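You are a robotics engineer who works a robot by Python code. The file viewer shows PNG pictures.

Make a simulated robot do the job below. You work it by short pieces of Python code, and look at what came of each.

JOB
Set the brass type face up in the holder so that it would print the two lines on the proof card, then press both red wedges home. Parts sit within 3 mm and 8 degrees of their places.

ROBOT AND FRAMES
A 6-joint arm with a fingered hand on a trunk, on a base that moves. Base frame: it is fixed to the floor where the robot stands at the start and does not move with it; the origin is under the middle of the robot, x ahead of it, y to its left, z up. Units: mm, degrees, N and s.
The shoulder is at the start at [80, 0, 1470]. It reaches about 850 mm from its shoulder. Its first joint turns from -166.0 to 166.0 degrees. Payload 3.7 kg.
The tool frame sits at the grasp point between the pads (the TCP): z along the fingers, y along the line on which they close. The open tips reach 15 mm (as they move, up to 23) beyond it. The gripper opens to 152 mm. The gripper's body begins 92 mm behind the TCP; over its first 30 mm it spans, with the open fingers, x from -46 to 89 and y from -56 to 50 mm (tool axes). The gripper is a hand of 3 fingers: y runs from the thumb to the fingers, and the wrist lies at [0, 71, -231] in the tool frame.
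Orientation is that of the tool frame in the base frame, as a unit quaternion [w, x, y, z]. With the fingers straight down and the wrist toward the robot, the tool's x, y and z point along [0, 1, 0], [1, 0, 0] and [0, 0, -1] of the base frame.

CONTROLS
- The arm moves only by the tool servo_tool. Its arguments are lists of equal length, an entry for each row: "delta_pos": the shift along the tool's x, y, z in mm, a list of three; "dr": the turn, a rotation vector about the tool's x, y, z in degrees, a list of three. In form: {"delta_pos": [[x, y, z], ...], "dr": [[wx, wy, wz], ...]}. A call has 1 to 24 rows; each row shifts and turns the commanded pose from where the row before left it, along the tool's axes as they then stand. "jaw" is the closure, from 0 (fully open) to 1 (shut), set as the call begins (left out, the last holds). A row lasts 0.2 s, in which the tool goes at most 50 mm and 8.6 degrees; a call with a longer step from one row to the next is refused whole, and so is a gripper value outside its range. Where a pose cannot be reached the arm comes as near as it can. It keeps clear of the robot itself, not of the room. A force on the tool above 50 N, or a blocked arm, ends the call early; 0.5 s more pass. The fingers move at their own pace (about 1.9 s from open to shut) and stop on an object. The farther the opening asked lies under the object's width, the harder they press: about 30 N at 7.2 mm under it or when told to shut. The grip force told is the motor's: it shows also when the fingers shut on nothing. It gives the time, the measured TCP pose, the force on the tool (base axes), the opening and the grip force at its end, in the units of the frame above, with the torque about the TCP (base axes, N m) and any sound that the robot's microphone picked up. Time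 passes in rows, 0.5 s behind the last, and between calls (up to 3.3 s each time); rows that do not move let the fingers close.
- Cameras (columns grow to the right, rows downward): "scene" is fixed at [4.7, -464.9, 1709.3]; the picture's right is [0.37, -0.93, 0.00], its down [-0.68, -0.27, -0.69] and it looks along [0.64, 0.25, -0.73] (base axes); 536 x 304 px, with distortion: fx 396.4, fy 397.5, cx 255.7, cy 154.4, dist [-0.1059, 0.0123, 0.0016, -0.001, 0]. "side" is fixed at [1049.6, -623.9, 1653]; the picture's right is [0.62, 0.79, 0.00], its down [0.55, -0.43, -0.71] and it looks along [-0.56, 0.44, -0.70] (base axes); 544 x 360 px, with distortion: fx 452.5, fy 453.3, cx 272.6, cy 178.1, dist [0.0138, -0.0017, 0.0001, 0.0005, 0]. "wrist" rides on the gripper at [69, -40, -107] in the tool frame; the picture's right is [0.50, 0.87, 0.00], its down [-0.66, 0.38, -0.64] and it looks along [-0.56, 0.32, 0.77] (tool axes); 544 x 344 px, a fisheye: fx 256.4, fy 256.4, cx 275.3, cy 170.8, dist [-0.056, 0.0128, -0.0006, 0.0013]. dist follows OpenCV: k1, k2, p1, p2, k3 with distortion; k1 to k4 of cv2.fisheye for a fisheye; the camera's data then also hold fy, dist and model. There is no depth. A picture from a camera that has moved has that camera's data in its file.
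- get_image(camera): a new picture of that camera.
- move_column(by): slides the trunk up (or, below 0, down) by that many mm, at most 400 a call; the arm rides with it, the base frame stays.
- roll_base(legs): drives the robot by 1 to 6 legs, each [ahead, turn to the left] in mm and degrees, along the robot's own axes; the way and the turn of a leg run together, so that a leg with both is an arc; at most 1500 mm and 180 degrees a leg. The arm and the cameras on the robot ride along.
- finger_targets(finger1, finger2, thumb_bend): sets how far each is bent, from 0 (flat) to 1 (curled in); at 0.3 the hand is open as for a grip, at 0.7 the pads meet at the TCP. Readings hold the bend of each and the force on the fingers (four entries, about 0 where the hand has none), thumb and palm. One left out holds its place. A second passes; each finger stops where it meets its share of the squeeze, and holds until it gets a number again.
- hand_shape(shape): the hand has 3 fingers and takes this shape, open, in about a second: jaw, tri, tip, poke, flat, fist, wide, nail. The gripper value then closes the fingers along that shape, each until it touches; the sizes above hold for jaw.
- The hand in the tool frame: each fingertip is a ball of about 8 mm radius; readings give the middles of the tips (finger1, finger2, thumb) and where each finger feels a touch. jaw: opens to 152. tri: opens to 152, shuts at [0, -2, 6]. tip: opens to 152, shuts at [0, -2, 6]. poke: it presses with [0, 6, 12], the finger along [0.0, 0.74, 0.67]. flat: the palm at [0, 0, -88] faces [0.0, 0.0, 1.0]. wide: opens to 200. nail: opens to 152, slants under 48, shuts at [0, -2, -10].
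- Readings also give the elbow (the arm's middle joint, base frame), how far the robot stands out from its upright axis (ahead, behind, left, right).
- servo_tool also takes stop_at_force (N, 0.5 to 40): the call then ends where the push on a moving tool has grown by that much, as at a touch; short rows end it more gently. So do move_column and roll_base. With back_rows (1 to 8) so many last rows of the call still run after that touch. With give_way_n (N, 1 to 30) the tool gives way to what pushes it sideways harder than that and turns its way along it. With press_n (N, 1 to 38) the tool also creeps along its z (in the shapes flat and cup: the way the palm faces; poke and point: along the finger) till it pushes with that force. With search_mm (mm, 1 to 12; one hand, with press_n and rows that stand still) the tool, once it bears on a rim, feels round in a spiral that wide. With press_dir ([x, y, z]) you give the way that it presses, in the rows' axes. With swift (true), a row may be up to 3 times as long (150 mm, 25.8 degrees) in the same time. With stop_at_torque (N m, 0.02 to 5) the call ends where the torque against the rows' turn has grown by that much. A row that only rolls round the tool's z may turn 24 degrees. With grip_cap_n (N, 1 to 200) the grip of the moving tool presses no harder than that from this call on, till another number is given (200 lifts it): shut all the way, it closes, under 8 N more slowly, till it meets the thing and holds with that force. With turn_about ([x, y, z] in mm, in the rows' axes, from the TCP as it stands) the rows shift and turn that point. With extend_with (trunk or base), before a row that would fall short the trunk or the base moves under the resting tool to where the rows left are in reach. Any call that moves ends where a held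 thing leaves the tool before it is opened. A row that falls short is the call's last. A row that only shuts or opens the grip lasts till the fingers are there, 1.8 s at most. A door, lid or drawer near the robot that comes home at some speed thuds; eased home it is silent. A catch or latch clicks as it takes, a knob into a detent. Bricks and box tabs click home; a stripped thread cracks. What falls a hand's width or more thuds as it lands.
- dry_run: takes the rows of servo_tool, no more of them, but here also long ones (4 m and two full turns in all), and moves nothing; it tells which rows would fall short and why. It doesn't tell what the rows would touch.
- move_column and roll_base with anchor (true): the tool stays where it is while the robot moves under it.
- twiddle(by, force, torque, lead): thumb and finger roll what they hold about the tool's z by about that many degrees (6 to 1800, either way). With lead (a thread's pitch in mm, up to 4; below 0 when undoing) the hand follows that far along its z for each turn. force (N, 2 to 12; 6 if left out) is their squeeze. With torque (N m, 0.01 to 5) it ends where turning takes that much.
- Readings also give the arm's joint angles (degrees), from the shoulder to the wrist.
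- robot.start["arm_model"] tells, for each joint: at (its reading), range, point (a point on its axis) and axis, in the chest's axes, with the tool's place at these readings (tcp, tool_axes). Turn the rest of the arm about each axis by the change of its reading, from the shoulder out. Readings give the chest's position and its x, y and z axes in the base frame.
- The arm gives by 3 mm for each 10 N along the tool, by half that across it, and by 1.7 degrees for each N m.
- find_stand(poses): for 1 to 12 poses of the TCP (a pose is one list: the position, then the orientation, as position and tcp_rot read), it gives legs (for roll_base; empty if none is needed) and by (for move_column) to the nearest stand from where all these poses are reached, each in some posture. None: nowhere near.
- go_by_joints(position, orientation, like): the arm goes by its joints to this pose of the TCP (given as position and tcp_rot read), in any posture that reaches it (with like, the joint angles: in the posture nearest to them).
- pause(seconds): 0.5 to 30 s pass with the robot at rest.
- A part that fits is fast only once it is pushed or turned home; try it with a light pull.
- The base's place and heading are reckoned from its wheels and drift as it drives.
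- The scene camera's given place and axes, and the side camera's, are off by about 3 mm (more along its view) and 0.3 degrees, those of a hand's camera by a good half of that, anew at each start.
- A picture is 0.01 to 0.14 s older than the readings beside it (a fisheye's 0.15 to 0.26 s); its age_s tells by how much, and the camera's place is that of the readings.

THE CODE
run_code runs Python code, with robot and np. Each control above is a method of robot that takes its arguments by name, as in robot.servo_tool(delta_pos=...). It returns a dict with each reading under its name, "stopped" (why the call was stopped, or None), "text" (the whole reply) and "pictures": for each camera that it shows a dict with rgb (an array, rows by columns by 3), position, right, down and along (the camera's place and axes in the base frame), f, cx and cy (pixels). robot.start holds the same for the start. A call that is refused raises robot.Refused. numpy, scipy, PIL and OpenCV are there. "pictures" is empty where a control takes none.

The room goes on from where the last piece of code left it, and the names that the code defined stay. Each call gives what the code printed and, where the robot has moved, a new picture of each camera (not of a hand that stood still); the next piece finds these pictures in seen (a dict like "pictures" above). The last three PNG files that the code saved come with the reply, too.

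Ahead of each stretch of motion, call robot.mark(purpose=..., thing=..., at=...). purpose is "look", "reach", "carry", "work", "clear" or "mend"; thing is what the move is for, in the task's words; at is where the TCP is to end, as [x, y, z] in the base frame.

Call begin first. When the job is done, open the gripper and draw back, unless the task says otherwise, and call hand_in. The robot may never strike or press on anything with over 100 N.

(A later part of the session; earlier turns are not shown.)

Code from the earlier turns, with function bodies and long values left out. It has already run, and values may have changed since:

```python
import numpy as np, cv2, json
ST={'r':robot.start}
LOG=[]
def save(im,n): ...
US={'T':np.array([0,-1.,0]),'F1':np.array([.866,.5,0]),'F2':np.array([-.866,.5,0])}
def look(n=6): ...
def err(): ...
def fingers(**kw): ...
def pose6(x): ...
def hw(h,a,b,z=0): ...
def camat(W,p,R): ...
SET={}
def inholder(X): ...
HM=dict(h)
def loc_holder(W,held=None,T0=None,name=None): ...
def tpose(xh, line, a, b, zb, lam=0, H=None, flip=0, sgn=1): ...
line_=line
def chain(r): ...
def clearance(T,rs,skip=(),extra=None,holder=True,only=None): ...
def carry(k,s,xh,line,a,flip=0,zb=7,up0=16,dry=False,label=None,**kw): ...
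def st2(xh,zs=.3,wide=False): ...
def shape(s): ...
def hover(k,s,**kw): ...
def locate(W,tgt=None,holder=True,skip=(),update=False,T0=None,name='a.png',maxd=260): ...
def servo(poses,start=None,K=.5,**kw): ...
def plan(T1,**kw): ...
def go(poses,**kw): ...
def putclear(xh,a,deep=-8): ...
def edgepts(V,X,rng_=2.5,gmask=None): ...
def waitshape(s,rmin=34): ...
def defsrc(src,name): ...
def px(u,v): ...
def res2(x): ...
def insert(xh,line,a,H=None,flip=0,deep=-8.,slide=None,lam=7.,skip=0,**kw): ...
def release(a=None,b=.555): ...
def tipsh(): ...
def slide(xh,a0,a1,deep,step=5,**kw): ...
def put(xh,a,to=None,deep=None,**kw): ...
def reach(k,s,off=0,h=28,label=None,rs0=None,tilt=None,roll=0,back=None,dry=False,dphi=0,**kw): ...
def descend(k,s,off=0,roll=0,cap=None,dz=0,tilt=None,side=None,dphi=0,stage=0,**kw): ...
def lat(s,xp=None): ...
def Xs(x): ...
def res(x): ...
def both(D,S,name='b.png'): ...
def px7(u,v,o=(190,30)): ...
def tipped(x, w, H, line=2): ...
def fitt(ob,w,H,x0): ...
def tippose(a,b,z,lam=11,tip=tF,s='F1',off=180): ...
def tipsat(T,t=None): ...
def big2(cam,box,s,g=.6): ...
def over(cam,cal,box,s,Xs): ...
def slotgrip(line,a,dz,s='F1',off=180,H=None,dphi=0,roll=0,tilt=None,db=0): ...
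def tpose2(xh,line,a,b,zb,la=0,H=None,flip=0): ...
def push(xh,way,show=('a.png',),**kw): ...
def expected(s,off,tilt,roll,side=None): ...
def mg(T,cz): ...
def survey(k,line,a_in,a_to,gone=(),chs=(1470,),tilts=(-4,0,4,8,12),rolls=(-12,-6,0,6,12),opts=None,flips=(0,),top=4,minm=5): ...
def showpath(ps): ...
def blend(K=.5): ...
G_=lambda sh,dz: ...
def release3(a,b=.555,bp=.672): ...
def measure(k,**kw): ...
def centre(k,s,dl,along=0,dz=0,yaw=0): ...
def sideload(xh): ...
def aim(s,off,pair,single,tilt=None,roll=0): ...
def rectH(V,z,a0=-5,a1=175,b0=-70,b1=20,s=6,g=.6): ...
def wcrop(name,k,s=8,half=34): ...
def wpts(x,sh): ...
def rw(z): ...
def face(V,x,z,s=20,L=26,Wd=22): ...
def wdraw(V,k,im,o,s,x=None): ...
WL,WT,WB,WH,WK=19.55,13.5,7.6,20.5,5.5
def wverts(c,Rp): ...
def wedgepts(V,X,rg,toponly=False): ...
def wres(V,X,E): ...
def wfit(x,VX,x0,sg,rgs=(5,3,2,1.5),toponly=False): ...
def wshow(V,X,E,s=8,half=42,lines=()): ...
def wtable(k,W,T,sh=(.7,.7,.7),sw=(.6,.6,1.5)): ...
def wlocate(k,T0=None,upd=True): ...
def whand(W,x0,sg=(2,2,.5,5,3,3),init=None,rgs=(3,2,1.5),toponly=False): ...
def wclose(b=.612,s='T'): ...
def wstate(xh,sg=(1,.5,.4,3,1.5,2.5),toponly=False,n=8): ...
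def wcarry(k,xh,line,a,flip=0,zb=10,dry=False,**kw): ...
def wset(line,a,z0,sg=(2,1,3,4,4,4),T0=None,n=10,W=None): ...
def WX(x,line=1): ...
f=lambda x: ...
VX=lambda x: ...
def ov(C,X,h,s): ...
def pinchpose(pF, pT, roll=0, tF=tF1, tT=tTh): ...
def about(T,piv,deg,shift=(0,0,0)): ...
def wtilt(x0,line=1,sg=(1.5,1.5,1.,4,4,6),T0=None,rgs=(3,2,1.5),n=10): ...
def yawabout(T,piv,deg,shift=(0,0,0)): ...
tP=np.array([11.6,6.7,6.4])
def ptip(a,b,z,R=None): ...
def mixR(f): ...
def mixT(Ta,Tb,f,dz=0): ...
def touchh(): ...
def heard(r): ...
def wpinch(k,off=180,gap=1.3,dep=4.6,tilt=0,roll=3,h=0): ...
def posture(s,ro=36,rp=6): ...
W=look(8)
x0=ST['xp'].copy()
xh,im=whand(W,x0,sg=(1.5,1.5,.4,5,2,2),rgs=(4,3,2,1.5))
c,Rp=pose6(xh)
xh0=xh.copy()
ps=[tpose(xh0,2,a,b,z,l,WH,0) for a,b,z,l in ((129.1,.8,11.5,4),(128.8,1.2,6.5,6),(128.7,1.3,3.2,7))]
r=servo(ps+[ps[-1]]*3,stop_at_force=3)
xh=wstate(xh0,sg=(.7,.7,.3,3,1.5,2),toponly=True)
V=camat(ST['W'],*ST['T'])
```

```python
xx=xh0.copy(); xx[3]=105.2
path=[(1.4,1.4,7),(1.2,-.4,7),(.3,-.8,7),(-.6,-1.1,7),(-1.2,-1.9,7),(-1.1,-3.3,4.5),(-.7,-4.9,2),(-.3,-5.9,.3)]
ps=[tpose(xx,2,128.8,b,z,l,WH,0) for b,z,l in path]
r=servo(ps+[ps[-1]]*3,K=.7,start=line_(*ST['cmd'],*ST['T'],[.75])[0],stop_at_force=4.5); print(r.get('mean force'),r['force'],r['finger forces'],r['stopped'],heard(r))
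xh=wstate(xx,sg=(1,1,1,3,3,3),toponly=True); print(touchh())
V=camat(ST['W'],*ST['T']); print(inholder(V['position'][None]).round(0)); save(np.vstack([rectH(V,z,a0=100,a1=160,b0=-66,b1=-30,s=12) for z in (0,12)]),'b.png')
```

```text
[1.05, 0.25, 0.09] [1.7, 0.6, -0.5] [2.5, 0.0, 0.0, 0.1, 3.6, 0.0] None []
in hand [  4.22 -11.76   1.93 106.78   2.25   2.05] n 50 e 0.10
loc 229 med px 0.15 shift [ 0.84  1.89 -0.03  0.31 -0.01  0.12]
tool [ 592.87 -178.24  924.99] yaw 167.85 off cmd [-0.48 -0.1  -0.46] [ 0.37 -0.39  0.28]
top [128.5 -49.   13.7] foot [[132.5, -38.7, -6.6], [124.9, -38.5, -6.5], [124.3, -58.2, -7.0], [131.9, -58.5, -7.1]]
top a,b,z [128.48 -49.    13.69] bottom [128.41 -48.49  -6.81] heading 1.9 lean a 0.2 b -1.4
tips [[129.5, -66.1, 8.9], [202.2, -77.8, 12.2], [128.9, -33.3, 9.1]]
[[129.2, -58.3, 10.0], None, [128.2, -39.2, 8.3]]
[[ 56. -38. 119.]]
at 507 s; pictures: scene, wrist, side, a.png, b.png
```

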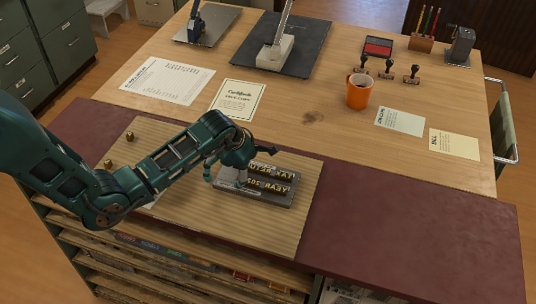

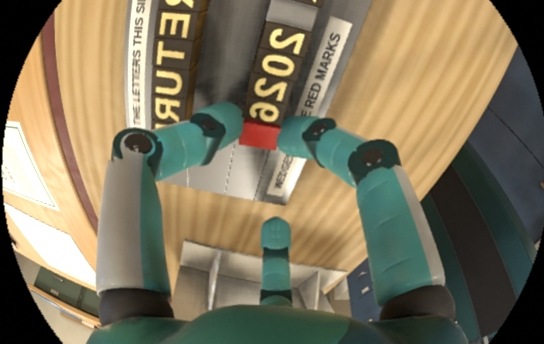

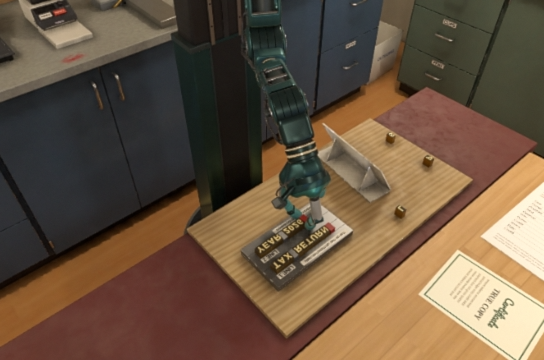

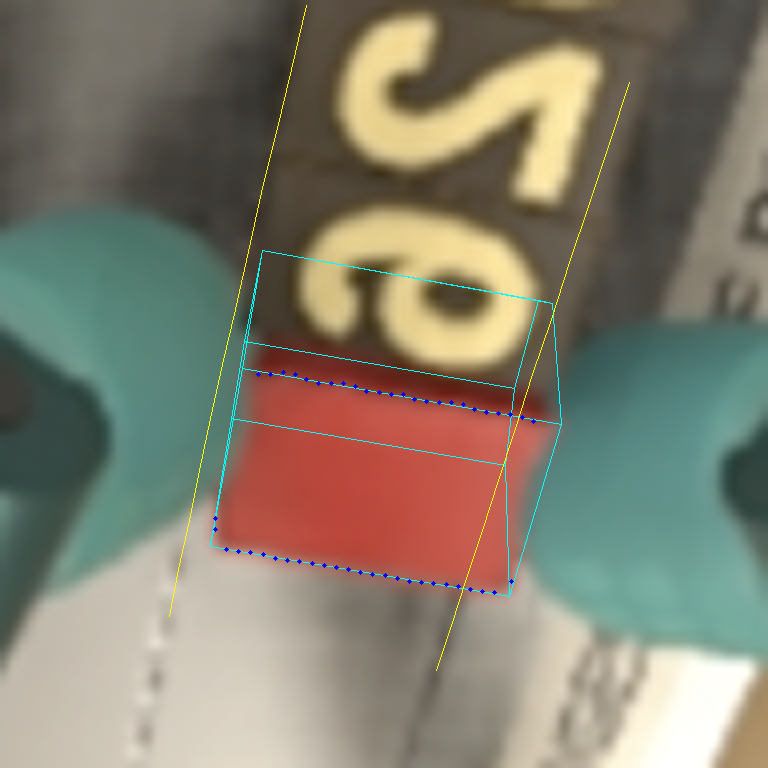

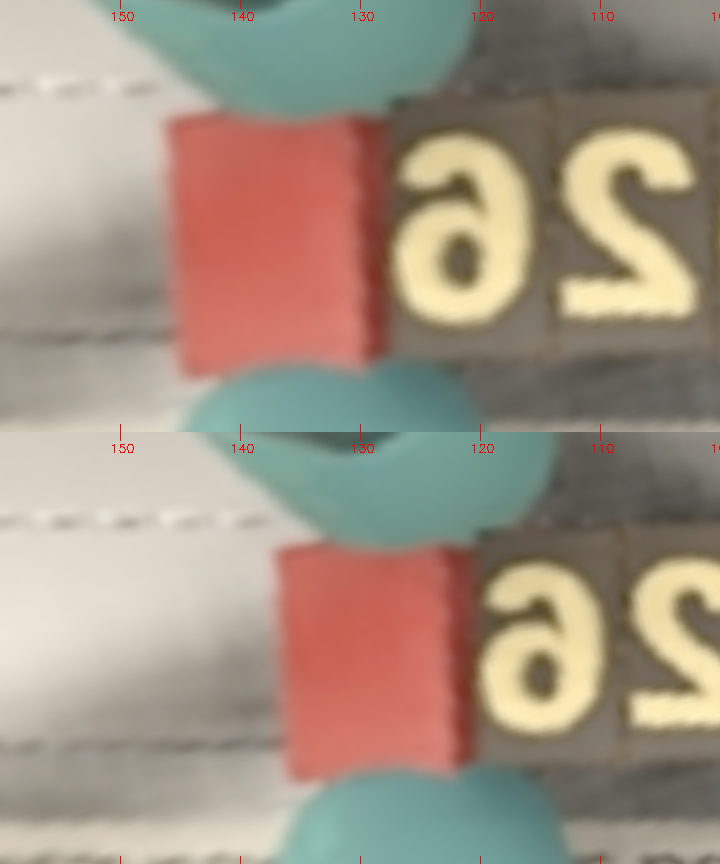

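```python
print(ST['r']['text'])
for r in LOG[-40:]:
    if 'fingertips' in r: print(np.round(r['fingertips'],1).tolist(), r.get('bend'), np.round(r.get('force',[0,0,0]),1), heard(r))
```

```text
time: 507.4
position: [591.8, -179.7, 925.8]
tcp_rot: [0.008, -0.627, 0.778, 0.016]
force: [1.7, 0.6, -0.5]
mean force: [1.05, 0.25, 0.09]
wrist_torque: [0.01, -0.01, -0.01]
gripper_width: 18.0
finger_force: 3.1
shape: fingers
bend: [0.69, 0.38, 0.61]
finger forces: [2.5, 0.0, 0.0, 0.1, 3.6, 0.0]
fingertips: [[7.8, 5.0, 6.8], [-59.5, 35.0, 6.6], [0.0, -26.9, 6.5]]
touch: [[6.1, -2.6, 5.7], -, [2.2, -21.4, 7.3]]
joint angles: [28.2, 11.4, 0.0, 89.5, 12.7, -63.6, 163.1]
elbow: [293.6, -48.5, 1141.9]
joints allow a turn about the tool's z of: [0.0, -120.0]
trunk travel left (down, up): [-830.0, 10.0]
robot x, y, heading: [123.5, -2.5, 0.1]
stands out: [541.0, 268.0, 304.0, 304.0]
chest position: [124.6, -0.1, 1469.7]
chest axes: [[1.0, 0.0007, -0.0003], [-0.0007, 1.0, 0.0], [0.0003, 0.0, 1.0]]
[[7.8, 4.4, 7.6], [-7.4, 3.6, 6.6], [0.1, -28.0, 7.0]] [0.69, 0.7, 0.61] [0.9 0.3 1.6] []
[[7.8, 4.4, 7.6], [-7.4, 3.6, 6.6], [0.1, -28.0, 7.0]] [0.69, 0.7, 0.61] [-0.7 -0.6  2.5] []
[[8.7, 4.2, 6.6], [-6.7, 3.8, 6.3], [0.2, -29.3, 7.3]] [0.69, 0.7, 0.6] [-1.6 -0.7  4.2] []
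[[11.8, 6.7, 5.7], [-10.8, 7.0, 6.4], [-0.1, -38.3, 6.4]] [0.67, 0.68, 0.55] [-0.7  0.5 -0.4] []
[[11.4, 7.8, 5.7], [-12.6, 6.7, 6.5], [0.3, -38.3, 7.0]] [0.67, 0.67, 0.55] [-0.7  0.3  0.3] []
[[9.1, 5.0, 7.2], [-12.6, 6.7, 6.5], [0.3, -38.3, 7.0]] [0.69, 0.67, 0.55] [-2.4 -1.1  1. ] []
[[8.3, 5.4, 6.2], [-12.6, 6.7, 6.5], [0.7, -27.7, 6.7]] [0.69, 0.67, 0.6] [0.  0.9 2.2] []
[[9.2, 4.9, 8.2], [-12.6, 6.7, 6.5], [-0.1, -26.7, 6.0]] [0.68, 0.67, 0.6] [-0.8  0.5 -1.3] []
[[8.6, 4.9, 7.1], [-12.6, 6.7, 6.5], [-0.1, -26.7, 6.0]] [0.68, 0.67, 0.6] [ 0.  -0.8  4.1] []
[[8.6, 4.9, 7.1], [-12.6, 6.7, 6.5], [-0.1, -26.7, 6.0]] [0.68, 0.67, 0.6] [ 0.  -0.6 -0.4] []
[[10.2, 5.7, 8.2], [-12.6, 6.7, 6.5], [0.4, -35.5, 5.8]] [0.67, 0.67, 0.55] [-1.3 -0.3  1.6] []
[[12.0, 6.4, 5.4], [-12.6, 6.7, 6.5], [0.2, -36.8, 7.5]] [0.67, 0.67, 0.55] [-0.1 -0.3  0.6] []
[[12.0, 6.4, 5.4], [-12.6, 6.7, 6.5], [0.2, -36.8, 7.5]] [0.68, 0.67, 0.55] [-1.5  0.3  6.4] ['heard: snap']
[[8.0, 3.8, 3.0], [-12.6, 6.7, 6.5], [0.2, -36.8, 7.5]] [0.71, 0.67, 0.55] [-2.5 -2.7  6.8] []
[[11.7, 7.5, 5.7], [-12.6, 6.7, 6.5], [0.2, -36.8, 7.5]] [0.67, 0.67, 0.55] [-0.3  0.1  0.1] []
[[10.2, 6.1, 7.4], [-12.6, 6.7, 6.5], [0.0, -25.8, 6.4]] [0.68, 0.67, 0.61] [-0.1 -0.3  2.3] []
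[[9.9, 5.2, 6.8], [-12.6, 6.7, 6.5], [-0.2, -24.4, 5.9]] [0.68, 0.67, 0.6] [-0.1 -1.1 -0.3] ['heard: pop']
[[9.9, 5.2, 6.8], [-12.6, 6.7, 6.5], [0.2, -25.1, 5.4]] [0.68, 0.67, 0.6] [0.  0.7 0.1] []
[[12.5, 6.9, 5.3], [-12.6, 6.7, 6.5], [0.0, -35.8, 5.9]] [0.67, 0.67, 0.55] [-0.2  0.7 -0.3] []
[[12.5, 6.9, 5.3], [-12.6, 6.7, 6.5], [0.0, -35.8, 5.9]] [0.67, 0.67, 0.55] [-0.2  0.9 -0.4] []
[[13.5, 8.4, 6.7], [-12.6, 6.7, 6.5], [0.0, -35.8, 5.9]] [0.67, 0.67, 0.55] [-0.9  3.1 10.7] ['heard: snap']
[[12.8, 7.7, 4.9], [-12.6, 6.7, 6.5], [-0.2, -36.6, 5.3]] [0.67, 0.67, 0.55] [-1.4  3.  14.4] []
[[11.8, 8.0, 6.8], [-12.6, 6.7, 6.5], [-0.2, -36.6, 5.3]] [0.66, 0.67, 0.55] [ 0.6  0.1 -0.4] []
[[9.3, 6.4, 6.6], [-12.6, 6.7, 6.5], [0.2, -27.5, 6.7]] [0.68, 0.67, 0.61] [ 0.3 -0.1  1.1] []
[[9.3, 6.4, 6.6], [-12.6, 6.7, 6.5], [0.3, -24.7, 6.2]] [0.68, 0.67, 0.61] [0.5 0.2 0.7] ['heard: pop']
[[10.1, 5.9, 7.9], [-12.6, 6.7, 6.5], [0.3, -24.7, 6.2]] [0.68, 0.67, 0.61] [-0.5 -0.8  0. ] []
[[13.4, 7.3, 6.1], [-12.6, 6.7, 6.5], [-0.1, -37.7, 5.9]] [0.66, 0.67, 0.55] [-1.2 -0.1  0.5] []
[[13.4, 7.3, 6.1], [-12.6, 6.7, 6.5], [-0.1, -37.7, 5.9]] [0.67, 0.67, 0.55] [-1.2  0.3 -0.2] []
[[10.7, 6.8, 5.4], [-12.6, 6.7, 6.5], [-0.1, -37.7, 5.9]] [0.68, 0.67, 0.55] [-3.6  2.2 18.6] ['heard: snap']
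[[12.3, 6.6, 6.2], [-12.6, 6.7, 6.5], [-0.1, -37.7, 5.9]] [0.67, 0.67, 0.55] [-0.1  0.  -0.7] []
[[7.1, 3.4, 6.0], [-24.9, 14.5, 10.4], [-0.1, -37.7, 5.9]] [0.7, 0.58, 0.55] [ 0.2  0.5 -0.3] []
[[7.1, 3.4, 6.0], [-59.5, 35.0, 6.6], [-0.1, -37.7, 5.9]] [0.7, 0.38, 0.55] [-0.3 -1.   0.2] []
[[8.6, 5.7, 6.4], [-59.5, 35.0, 6.6], [0.5, -25.7, 6.4]] [0.68, 0.38, 0.62] [-1.3  0.4  1. ] []
[[7.4, 4.7, 7.1], [-59.5, 35.0, 6.6], [-0.1, -35.4, 5.9]] [0.7, 0.38, 0.55] [-0.3  0.   0.4] []
[[7.4, 4.7, 7.1], [-59.5, 35.0, 6.6], [-0.1, -35.4, 5.9]] [0.7, 0.38, 0.56] [0.4 0.5 0.4] []
[[7.4, 4.7, 7.1], [-59.5, 35.0, 6.6], [-0.1, -35.4, 5.9]] [0.7, 0.38, 0.56] [-0.2  0.   0.3] []
[[9.2, 5.4, 6.7], [-59.5, 35.0, 6.6], [0.1, -27.0, 6.0]] [0.69, 0.38, 0.61] [ 0.2 -0.1  0.2] []
[[8.4, 4.2, 6.7], [-59.5, 35.0, 6.6], [0.8, -27.6, 6.1]] [0.7, 0.38, 0.59] [-0.4 -0.1 -0.2] []
[[8.4, 4.2, 6.7], [-59.5, 35.0, 6.6], [0.8, -27.6, 6.1]] [0.7, 0.38, 0.59] [ 0.  -0.9 -0.3] []
[[7.8, 5.0, 6.8], [-59.5, 35.0, 6.6], [0.0, -26.9, 6.5]] [0.69, 0.38, 0.61] [ 1.7  0.6 -0.5] []
at 507 s; pictures: none, as the robot has not moved
```

```python
print(US); print(np.round(chain(37),1)); print(np.round(chain(13.4),1))
Tn=ST['T']
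tT=np.array([0.,-37,6.2])
def ttip(a,b,z,R=None): R=Tn[1] if R is None else R; return hw(HM,a,b,z)-R@tT,R
ks=list(US.keys()); print(ks)
rs=dict(zip(ks,[13.4,69,37]))
print(rs)
for a in (129.6,130.5):
  for b in (-48,-47,-46):
    T=ttip(a,b,18.3); print(a,b,tipsat(T,[tP,[-59.5,35,6.6],tT]),clearance(T,rs,skip=('w1',))[:5],mg(T,1470))
print(inholder(WX(np.array([129.6,0,10.3,0,0,0.]),2)).round(1))
```

```text
{'T': array([ 0., -1.,  0.]), 'F1': array([0.87, 0.5 , 0.  ]), 'F2': array([-0.87,  0.5 ,  0.  ])}
[[ 38.5   6.5   9.3]
 [ 46.8 -15.5  10. ]
 [ 63.7 -45.1  12. ]
 [ 33.  -92.   13. ]]
[[ 14.9   6.5   9.3]
 [ 31.7 -12.4  10. ]
 [ 48.1 -42.5  12. ]
 [ 33.  -92.   13. ]]
['T', 'F1', 'F2']
{'T': 13.4, 'F1': 69, 'F2': 37}
129.6 -48 [[129.6, -93.2, 18.3], [205.6, -102.3, 21.3], [129.6, -48.0, 18.3]] [(9.0, 'holder', 'T0'), (9.4, '6', 'T0'), (19.4, '2b', 'T0'), (30.4, '0', 'T0'), (39.9, 'N', 'T1')] (10, 161)
129.6 -47 [[129.6, -92.2, 18.3], [205.6, -101.3, 21.3], [129.6, -47.0, 18.3]] [(9.0, '6', 'T0'), (9.0, 'holder', 'T0'), (19.2, '2b', 'T0'), (30.3, '0', 'T0'), (39.1, 'N', 'T1')] (9, 162)
129.6 -46 [[129.6, -91.2, 18.3], [205.6, -100.3, 21.3], [129.6, -46.0, 18.3]] [(8.6, '6', 'T0'), (9.0, 'holder', 'T0'), (19.0, '2b', 'T0'), (30.3, '0', 'T0'), (38.2, 'N', 'T1')] (9, 162)
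130.5 -48 [[130.5, -93.2, 18.3], [206.5, -102.3, 21.3], [130.5, -48.0, 18.3]] [(9.0, 'holder', 'T0'), (10.0, '6', 'T0'), (20.2, '2b', 'T0'), (31.3, '0', 'T0'), (39.9, 'N', 'T1')] (9, 162)
130.5 -47 [[130.5, -92.2, 18.3], [206.5, -101.3, 21.3], [130.5, -47.0, 18.3]] [(9.0, 'holder', 'T0'), (9.7, '6', 'T0'), (20.0, '2b', 'T0'), (31.2, '0', 'T0'), (39.1, 'N', 'T1')] (9, 162)
130.5 -46 [[130.5, -91.2, 18.3], [206.5, -100.3, 21.3], [130.5, -46.0, 18.3]] [(9.0, 'holder', 'T0'), (9.3, '6', 'T0'), (19.8, '2b', 'T0'), (31.1, '0', 'T0'), (38.2, 'N', 'T1')] (9, 162)
[[136.5 -38.1  10.3]
 [122.7 -38.1  10.3]
 [122.7 -57.8  10.3]
 [136.5 -57.8  10.3]
 [136.5 -38.1  -4.7]
 [122.7 -38.1  -4.7]
 [122.7 -57.8  -4.7]
 [136.5 -57.8  -4.7]
 [133.4 -38.1 -10.2]
 [125.8 -38.1 -10.2]
 [125.8 -57.8 -10.2]
 [133.4 -57.8 -10.2]]
at 507 s; pictures: none, as the robot has not moved
```

```python
rs={'T':35.5,'F1':13.4,'F2':68}
SETbak=dict(SET)
a0,b0,z0=tipsat(Tn,[tT])[0]; print('thumb after opening',a0,b0,z0, tipsat(Tn,[tP]))
path=[(a0,b0,z0),(a0,b0,z0+6),(a0,b0-1,z0+13),(a0+.5,b0-8,26),(130,-40,28),(130,-47,26),(130,-48,24),(130,-48,18.3),(130,-48,17)]
xw=np.array([128.5,-.5,13.7,1.9,0,0]); Bw=WX(xw,2)[:8]
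for p in path:
    T=ttip(*p); print(np.round(p,1),tipsat(T,[tP,[-59.5,35,6.6]]),clearance(T,rs,skip=('w1',))[:4],mg(T,1470))
```

```text
thumb after opening 126.2 -23.5 9.2 [[126.3, -68.7, 9.2]]
[126.2 -23.5   9.2] [[126.2, -68.7, 9.2], [202.2, -77.8, 12.2]] [(-0.4, 'holder', 'T0'), (2.1, 'Rb', 'T0'), (3.5, '6', 'F10'), (3.7, 'N', 'T0')] (9, 162)
[126.2 -23.5  15.2] [[126.2, -68.7, 15.2], [202.2, -77.8, 18.2]] [(3.9, '6', 'F10'), (4.4, 'Rb', 'T0'), (5.6, 'N', 'T0'), (5.6, 'holder', 'T0')] (8, 163)
[126.2 -24.5  22.2] [[126.2, -69.7, 22.2], [202.2, -78.8, 25.2]] [(7.7, '6', 'F10'), (8.4, 'Rb', 'T0'), (9.2, 'N', 'T0'), (11.3, 'U', 'T0')] (8, 163)
[126.7 -31.5  26. ] [[126.7, -76.7, 26.0], [202.7, -85.8, 29.0]] [(7.0, '6', 'T0'), (14.6, '2b', 'T0'), (16.3, 'Rb', 'T0'), (16.4, 'holder', 'T0')] (8, 163)
[130 -40  28] [[130.0, -85.2, 28.0], [206.0, -94.3, 31.0]] [(9.0, '6', 'T0'), (17.5, '2b', 'T0'), (18.4, 'holder', 'T0'), (24.7, 'N', 'T0')] (8, 163)
[130 -47  26] [[130.0, -92.2, 26.0], [206.0, -101.3, 29.0]] [(7.3, '6', 'T0'), (16.4, '2b', 'T0'), (16.4, 'holder', 'T0'), (27.4, '0', 'T0')] (9, 162)
[130 -48  24] [[130.0, -93.2, 24.0], [206.0, -102.3, 27.0]] [(5.7, '6', 'T0'), (14.4, 'holder', 'T0'), (15.4, '2b', 'T0'), (26.7, '0', 'T0')] (9, 162)
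[130.  -48.   18.3] [[130.0, -93.2, 18.3], [206.0, -102.3, 21.3]] [(1.8, '6', 'T0'), (8.7, 'holder', 'T0'), (13.2, '2b', 'T0'), (25.2, '0', 'T0')] (9, 162)
[130 -48  17] [[130.0, -93.2, 17.0], [206.0, -102.3, 20.0]] [(1.1, '6', 'T0'), (7.4, 'holder', 'T0'), (12.9, '2b', 'T0'), (25.0, '0', 'T0')] (10, 161)
at 507 s; pictures: none, as the robot has not moved
```

```python
robot.mark(purpose='clear',thing='red wedge of line 2',at=list(np.round(ST['T'][0],1)))
r=fingers(finger1=.672,thumb_bend=.565)
print(r['fingertips'],r['bend'],r['force'],r['touch'],heard(r))
SET['w1']=(2,129.6)
x=wtilt(np.array([128.5,-.5,13.,1.9,0,0.]),line=2,T0=ST['T'])
```

```text
Traceback (most recent call last):
  File "code298", line 3, in <module>
    print(r['fingertips'],r['bend'],r['force'],r['touch'],heard(r))
                                               ~^^^^^^^^^
KeyError: 'touch'
at 508 s; pictures: scene, wrist, side
```

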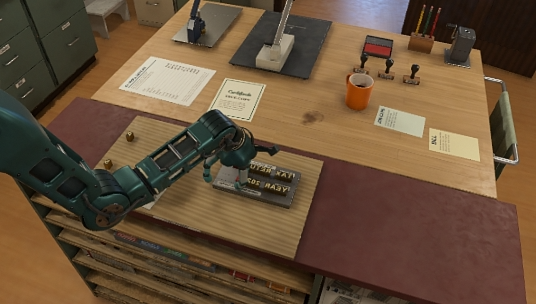

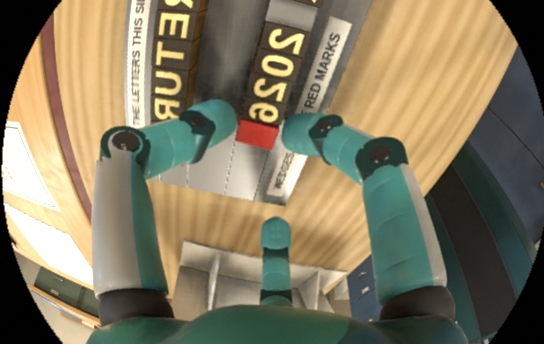

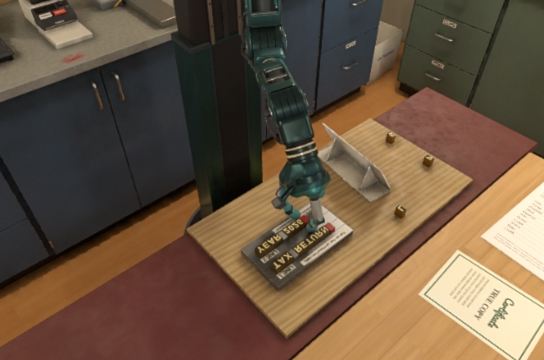

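```python
print(r['fingertips'],r['bend'],r['force'],heard(r))
SET['w1']=(2,129.6)
x=wtilt(np.array([128.5,-.5,13.,1.9,0,0.]),line=2,T0=ST['T'])
```

```text
[[11.8, 7.1, 6.8], [-59.5, 35.0, 6.6], [0.1, -35.0, 5.0]] [0.67, 0.38, 0.56] [0.0, 0.3, 0.3] []
loc 228 med px 0.16 shift [-0.2  -0.15 -0.23  0.04 -0.   -0.03]
tool [ 592.67 -178.39  924.76] yaw 167.82 off cmd [-0.67 -0.25 -0.69] [ 0.41 -0.39  0.25]
wedge [128.7   0.4  12.2  -1.2  -0.7   2.8] n 77 e 0.10 far foot [128.2 -38.7  -8.8] near foot [128.7 -58.4  -7.8]
tips [[126.1, -69.4, 8.6], [202.1, -78.0, 12.0], [126.5, -25.7, 10.2]]
at 508 s; pictures: a.png
```

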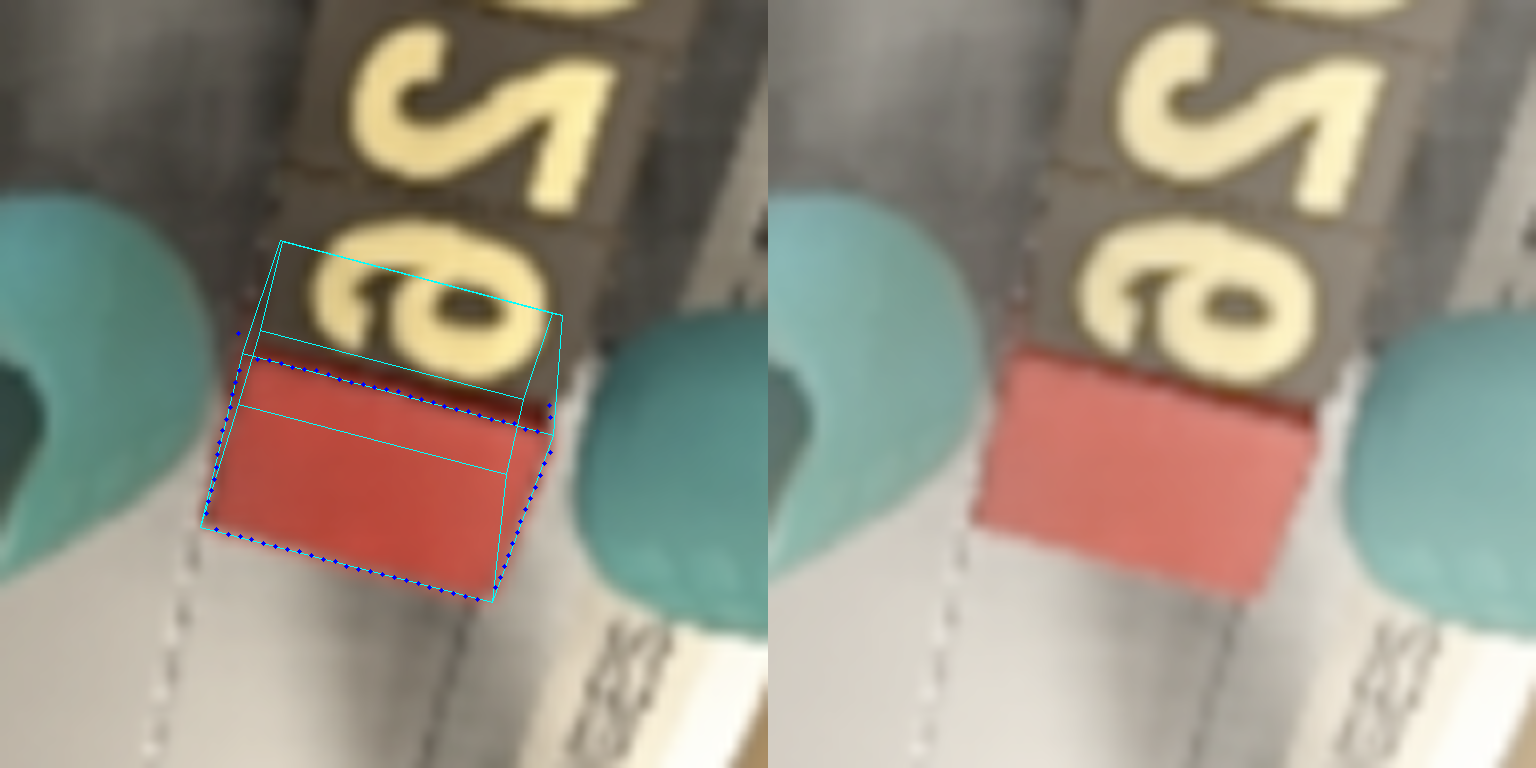

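```python
Tn=ST['T']; tT=np.array([0.,-35.3,6.])
a0,b0,z0=tipsat(Tn,[tT])[0]; print(a0,b0,z0)
path=[(a0,b0,z0+5),(a0+.3,b0-.5,z0+12),(a0+1.5,b0-7,26.5),(129.8,-41,27),(130.2,-47,25.5),(130.2,-48,24)]
P_=[ttip(*p) for p in path]
rs={'T':33.8,'F1':12.3,'F2':68}
for p,T in zip(path,P_): print(np.round(p,1),clearance(T,rs,skip=('w1',))[:3],mg(T,1470))
robot.mark(purpose='reach',thing='top of the red wedge of line 2',at=list(np.round(P_[-1][0],1)))
r=servo(P_,start=Tn,grip_cap_n=200,stop_at_force=8)
print(r['stopped'],r['force'],r['fingertips'],heard(r))
x=wtilt(np.array([128.7,0,12.2,0,0,0.]),line=2)
```

```text
126.5 -25.4 9.2
[126.5 -25.4  14.2] [(3.4, '6', 'F10'), (4.4, 'holder', 'T0'), (5.6, 'Rb', 'T0')] (8, 163)
[126.8 -25.9  21.2] [(6.6, '6', 'F10'), (9.0, 'Rb', 'T0'), (9.6, 'N', 'T0')] (8, 163)
[128.  -32.4  26.5] [(7.5, '6', 'T0'), (15.5, '2b', 'T0'), (16.7, 'holder', 'T0')] (8, 163)
[129.8 -41.   27. ] [(7.8, '6', 'T0'), (16.7, '2b', 'T0'), (17.2, 'holder', 'T0')] (8, 163)
[130.2 -47.   25.5] [(6.8, '6', 'T0'), (15.7, 'holder', 'T0'), (16.2, '2b', 'T0')] (9, 162)
[130.2 -48.   24. ] [(5.6, '6', 'T0'), (14.2, 'holder', 'T0'), (15.5, '2b', 'T0')] (9, 162)
None [-0.2, 0.2, 0.8] [[11.8, 7.1, 6.8], [-59.5, 35.0, 6.6], [0.1, -35.0, 5.0]] []
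loc 207 med px 0.18 shift [ 1.62  0.68  0.77  0.1  -0.05  0.18]
tool [ 572.62 -175.58  942.08] yaw 167.86 off cmd [2.72 0.22 2.53] [-0.27  0.02  0.04]
wedge [129.2   0.1  12.2  -3.   -1.5  -0.6] n 44 e 0.09 far foot [128.2 -37.8  -8.2] near foot [129.2 -57.5  -8.4]
tips [[129.8, -89.3, 25.9], [205.8, -97.9, 29.0], [130.2, -45.6, 27.5]]
at 510 s; pictures: scene, wrist, side, a.png
```

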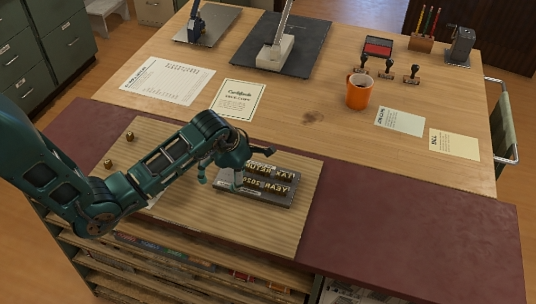

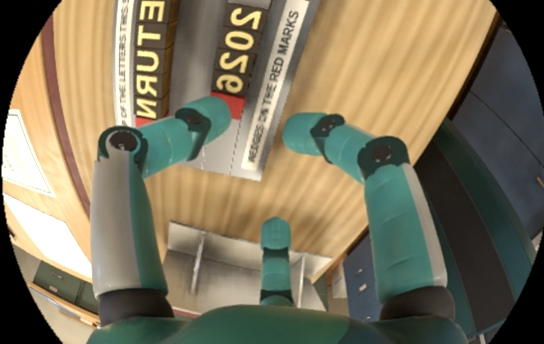

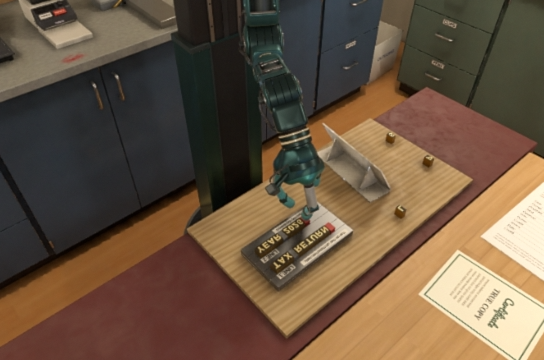

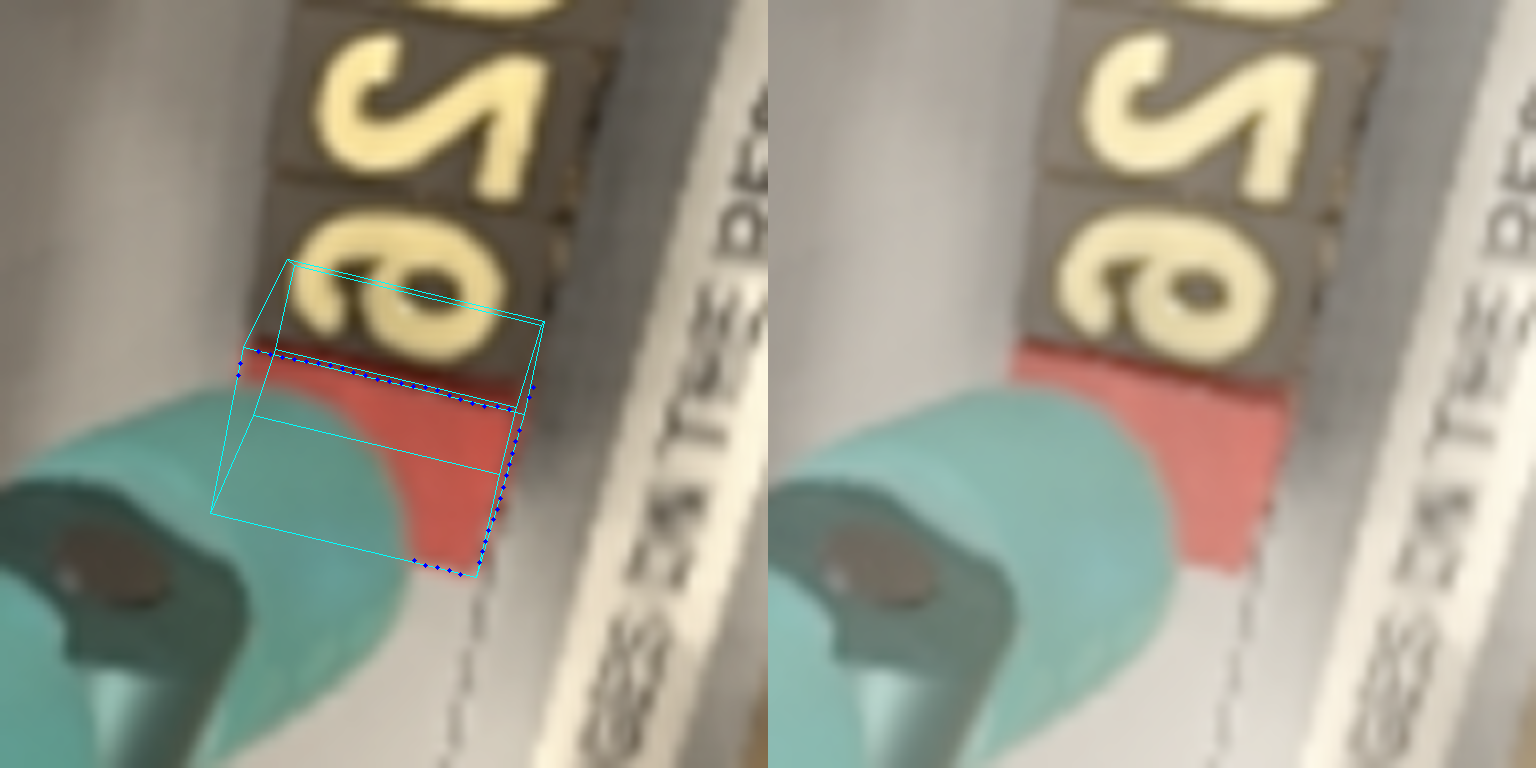

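```python
P_=[ttip(130.3,-48.6,z) for z in (22.5,20.5,18.6,17,15.3,13.6,12,10.3,8.6,7.2)]
robot.mark(purpose='work',thing='press the red wedge of line 2 home',at=list(np.round(ttip(130.3,-48,18.3)[0],1)))
r=servo(P_,stop_at_force=26)
print(r['text'])
W=look(6); T=loc_holder(W); ST['T']=T; ST['V']=camat(W,*T); err(); tipsh(); print(touchh())
save(rectH(ST['V'],11,90,175,-75,20,8),'a.png')
```

```text
time: 512.7
position: [570.9, -177.9, 933.6]
tcp_rot: [0.017, -0.628, 0.778, 0.001]
force: [-3.0, 3.5, 19.1]
wrist_torque: [-0.19, -0.68, 0.13]
gripper_width: 27.2
finger_force: 9.8
shape: fingers
bend: [0.67, 0.38, 0.56]
finger forces: [0.0, 0.0, 0.1, 0.1, 19.8, 0.0]
fingertips: [[11.8, 7.1, 6.8], [-59.5, 35.0, 6.6], [0.2, -33.7, 5.1]]
touch: [-, -, [4.2, -36.3, 15.7]]
joint angles: [30.0, 7.1, 0.0, 96.0, 14.2, -64.6, 161.2]
elbow: [269.3, -39.4, 1135.7]
joints allow a turn about the tool's z of: [0.0, -100.0]
trunk travel left (down, up): [-830.0, 10.0]
robot x, y, heading: [123.4, -2.5, 0.1]
stands out: [521.0, 268.0, 304.0, 304.0]
chest position: [120.2, 1.0, 1469.4]
chest axes: [[1.0, 0.0008, 0.0027], [-0.0008, 1.0, -0.0016], [-0.0027, 0.0016, 1.0]]
heard: snap
loc 182 med px 0.15 shift [-0.77 -0.99  2.49 -0.05 -0.3   0.15]
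tool [ 569.52 -178.93  935.48] yaw 167.98 off cmd [ 0.22 -3.2  12.73] [-1.11 -2.14  0.15]
tips [[126.5, -92.3, 19.1], [202.5, -101.1, 20.6], [127.3, -49.9, 22.2]]
[None, None, [122.9, -48.1, 11.6]]
at 513 s; pictures: scene, wrist, side, a.png
```

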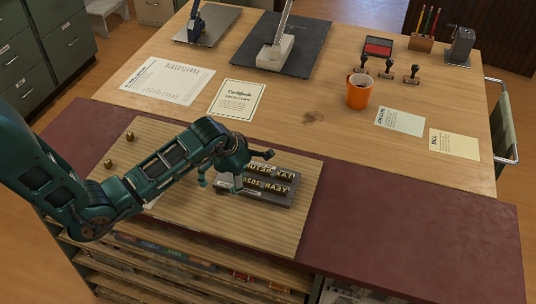

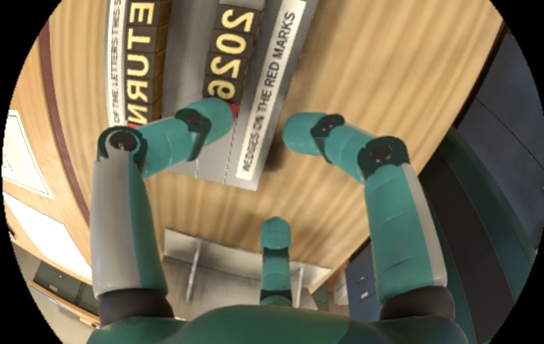

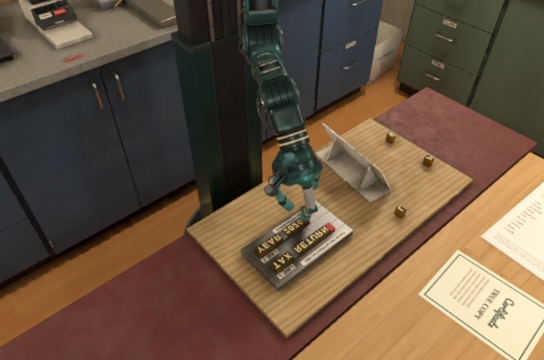

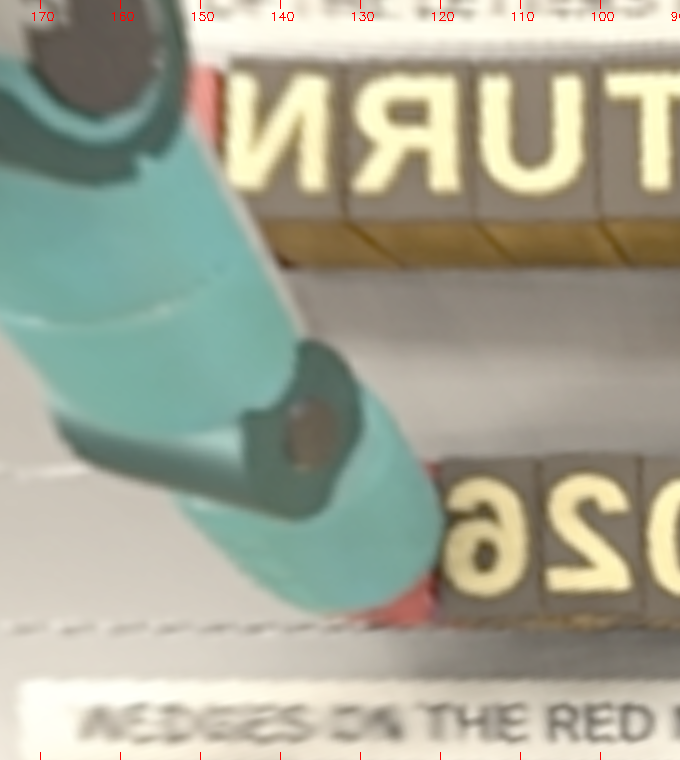

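```python
path=[(130.3,-48.6,12),(130.3,-48.6,17),(130.3,-48.6,22),(130.3,-48.6,28),(133,-49,36),(141,-51,44),(150,-54,50)]
P_=[ttip(*p) for p in path]
for p,T in list(zip(path,P_))[3:]: print(np.round(p,1),clearance(T,rs,skip=('w1',))[:3],mg(T,1470))
robot.mark(purpose='clear',thing='red wedge of line 2',at=list(np.round(P_[-1][0],1)))
r=servo(P_,start=ST['cmd'])
print(r['stopped'],r['force'],heard(r))
x2=wtilt(np.array([129.3,0,10.5,0,0,0.]),line=2)
save(rectH(ST['V'],11,-5,175,-75,25,7),'b.png')
```

```text
[130.3 -48.6  28. ] [(8.9, '6', 'T0'), (17.6, '2b', 'T0'), (18.2, 'holder', 'T0')] (9, 162)
[133 -49  36] [(17.2, '6', 'T0'), (24.8, '2b', 'T0'), (26.2, 'holder', 'T0')] (8, 163)
[141 -51  44] [(28.2, '6', 'T0'), (34.2, 'holder', 'T0'), (36.1, '2b', 'T0')] (7, 164)
[150 -54  50] [(38.3, '6', 'T0'), (40.2, 'holder', 'T0'), (46.8, '2b', 'T0')] (5, 166)
None [0.1, -0.5, 0.4] []
loc 160 med px 0.20 shift [ 0.81 -0.41 -0.94  0.06 -0.    0.2 ]
tool [ 561.3  -158.43  963.72] yaw 167.81 off cmd [-1.67 -2.12 -1.84] [-0.3   0.02 -0.01]
wedge [129.6   0.2  10.3  -2.5  -1.7  -0.6] n 55 e 0.06 far foot [128.6 -37.7 -10.1] near foot [129.5 -57.4 -10.3]
tips [[147.5, -99.8, 47.6], [223.5, -108.3, 50.6], [147.9, -56.6, 48.2]]
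at 515 s; pictures: scene, wrist, side, a.png, b.png
```

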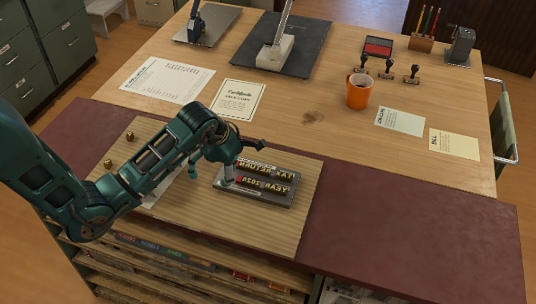

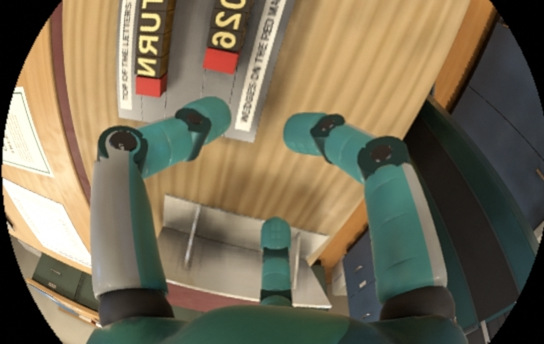

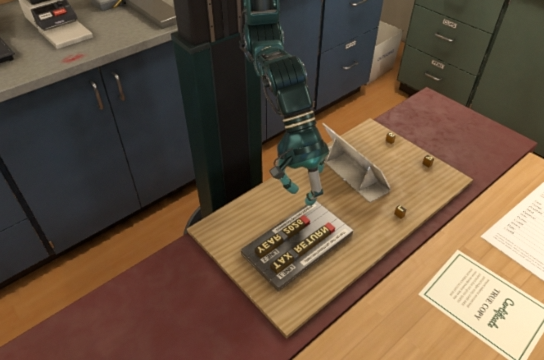

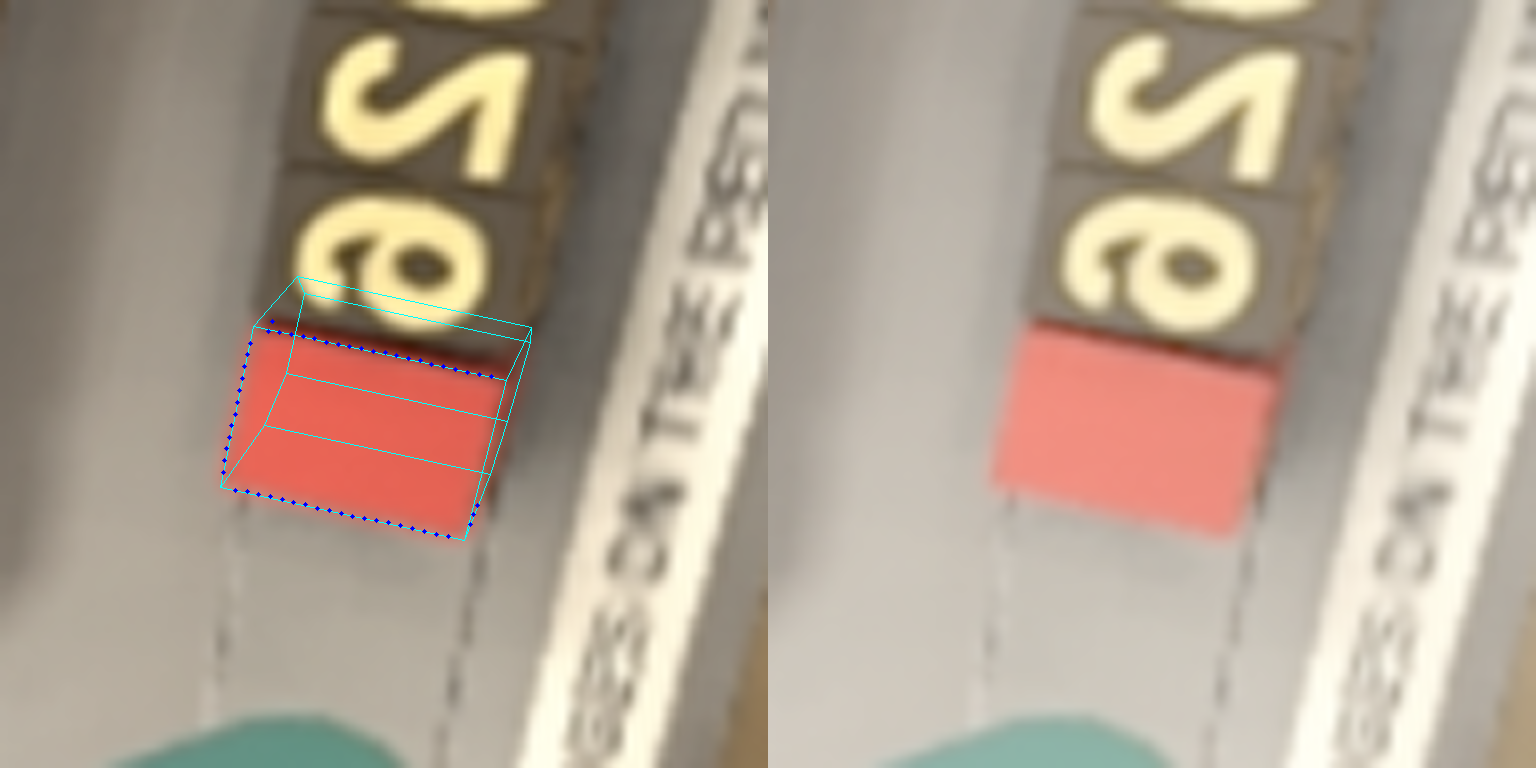

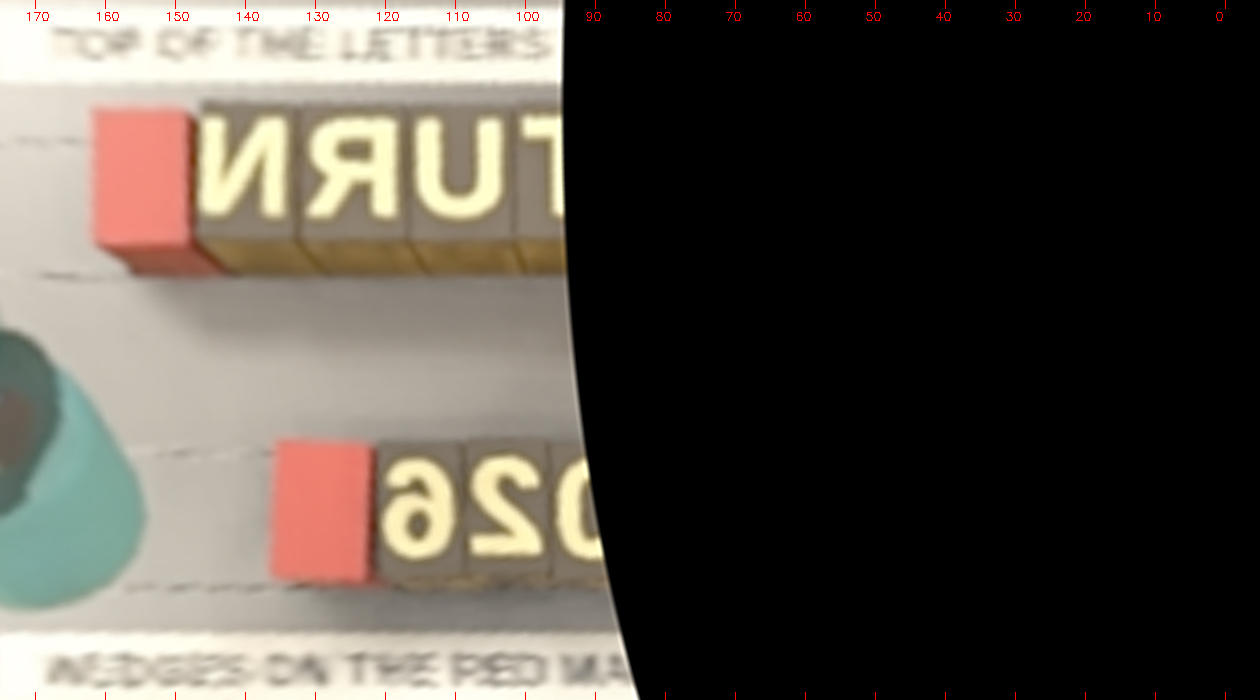

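```python
x1=wtilt(np.array([155.1,0,10.5,0,0,0.]),line=1)
for i,r in enumerate(LOG):
    if heard(r): print(i,r['time'],heard(r),r['force'],r['stopped'],r.get('finger forces') or r.get('finger_forces'))
ii=[i for i,r in enumerate(LOG) if any('pop' in h for h in heard(r))]
for i in ii:
    for j in (i-1,i,i+1):
        print(j,[l for l in LOG[j]['text'].split('\n') if l.split(':')[0] in('time','position','force','mean force','finger forces','stopped','heard','wrist_torque')],LOG[j]['stopped'])
```

```text
loc 166 med px 0.18 shift [ 0.82 -0.35 -0.96  0.03 -0.01  0.2 ]
tool [ 561.3  -158.37  963.69] yaw 167.82 off cmd [-1.66 -2.06 -1.86] [-0.34  0.01 -0.  ]
wedge [153.9  -0.1  11.3   2.2   9.8   2.7] n 54 e 0.36 far foot [157.7   8.7  -9.3] near foot [156.9 -11.1  -8.4]
tips [[147.5, -99.8, 47.6], [223.6, -108.3, 50.5], [148.0, -56.6, 48.2]]
206 450.9 ['heard: snap'] [-1.5, 0.3, 6.4] None [6.3, 0.0, 0.1, 0.1, 0.1, 0.0]
210 457.9 ['heard: pop'] [-0.1, -1.1, -0.3] None [4.9, 0.0, 0.1, 0.1, 4.8, 0.1]
214 465.8 ['heard: snap'] [-0.9, 3.1, 10.7] None [10.8, 0.0, 0.0, 0.0, 0.0, 0.0]
218 473.3 ['heard: pop'] [0.5, 0.2, 0.7] None [3.7, 0.1, 0.0, 0.1, 4.5, 0.0]
222 481.2 ['heard: snap'] [-3.6, 2.2, 18.6] None [18.5, 0.1, 0.0, 0.1, 0.1, 0.0]
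236 512.7 ['heard: snap'] [-3.0, 3.5, 19.1] None [0.0, 0.0, 0.1, 0.1, 19.8, 0.0]
209 ['time: 456.1', 'position: [642.5, -151.3, 925.8]', 'force: [-0.1, -0.3, 2.3]', 'mean force: [-0.41, -0.45, 0.41]', 'wrist_torque: [-0.05, 0.03, -0.04]', 'finger forces: [4.1, 0.0, 0.0, 0.0, 2.5, 0.0]'] None
210 ['time: 457.9', 'position: [641.6, -151.0, 928.3]', 'force: [-0.1, -1.1, -0.3]', 'mean force: [-0.15, -0.3, -0.25]', 'wrist_torque: [0.0, -0.02, -0.02]', 'finger forces: [4.9, 0.0, 0.1, 0.1, 4.8, 0.1]', 'heard: pop'] None
211 ['time: 460.3', 'position: [642.5, -151.5, 926.5]', 'force: [0.0, 0.7, 0.1]', 'mean force: [-0.39, 0.2, 0.18]', 'wrist_torque: [-0.03, 0.0, -0.01]', 'finger forces: [4.9, 0.0, 0.0, 0.0, 4.7, 0.1]'] None
217 ['time: 471.0', 'position: [642.2, -152.2, 926.5]', 'force: [0.3, -0.1, 1.1]', 'mean force: [-0.25, -0.17, 0.03]', 'wrist_torque: [-0.04, -0.02, -0.01]', 'finger forces: [1.5, 0.0, 0.0, 0.0, 1.4, 0.0]'] None
218 ['time: 473.3', 'position: [641.8, -150.9, 927.4]', 'force: [0.5, 0.2, 0.7]', 'mean force: [0.83, -0.01, 0.59]', 'wrist_torque: [-0.01, -0.01, -0.02]', 'finger forces: [3.7, 0.1, 0.0, 0.1, 4.5, 0.0]', 'heard: pop'] None
219 ['time: 475.5', 'position: [643.7, -152.1, 929.2]', 'force: [-0.5, -0.8, 0.0]', 'mean force: [0.28, -0.14, -0.16]', 'wrist_torque: [-0.02, 0.0, 0.01]', 'finger forces: [4.0, 0.0, 0.0, 0.0, 4.0, 0.1]'] None
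at 515 s; pictures: a.png
```

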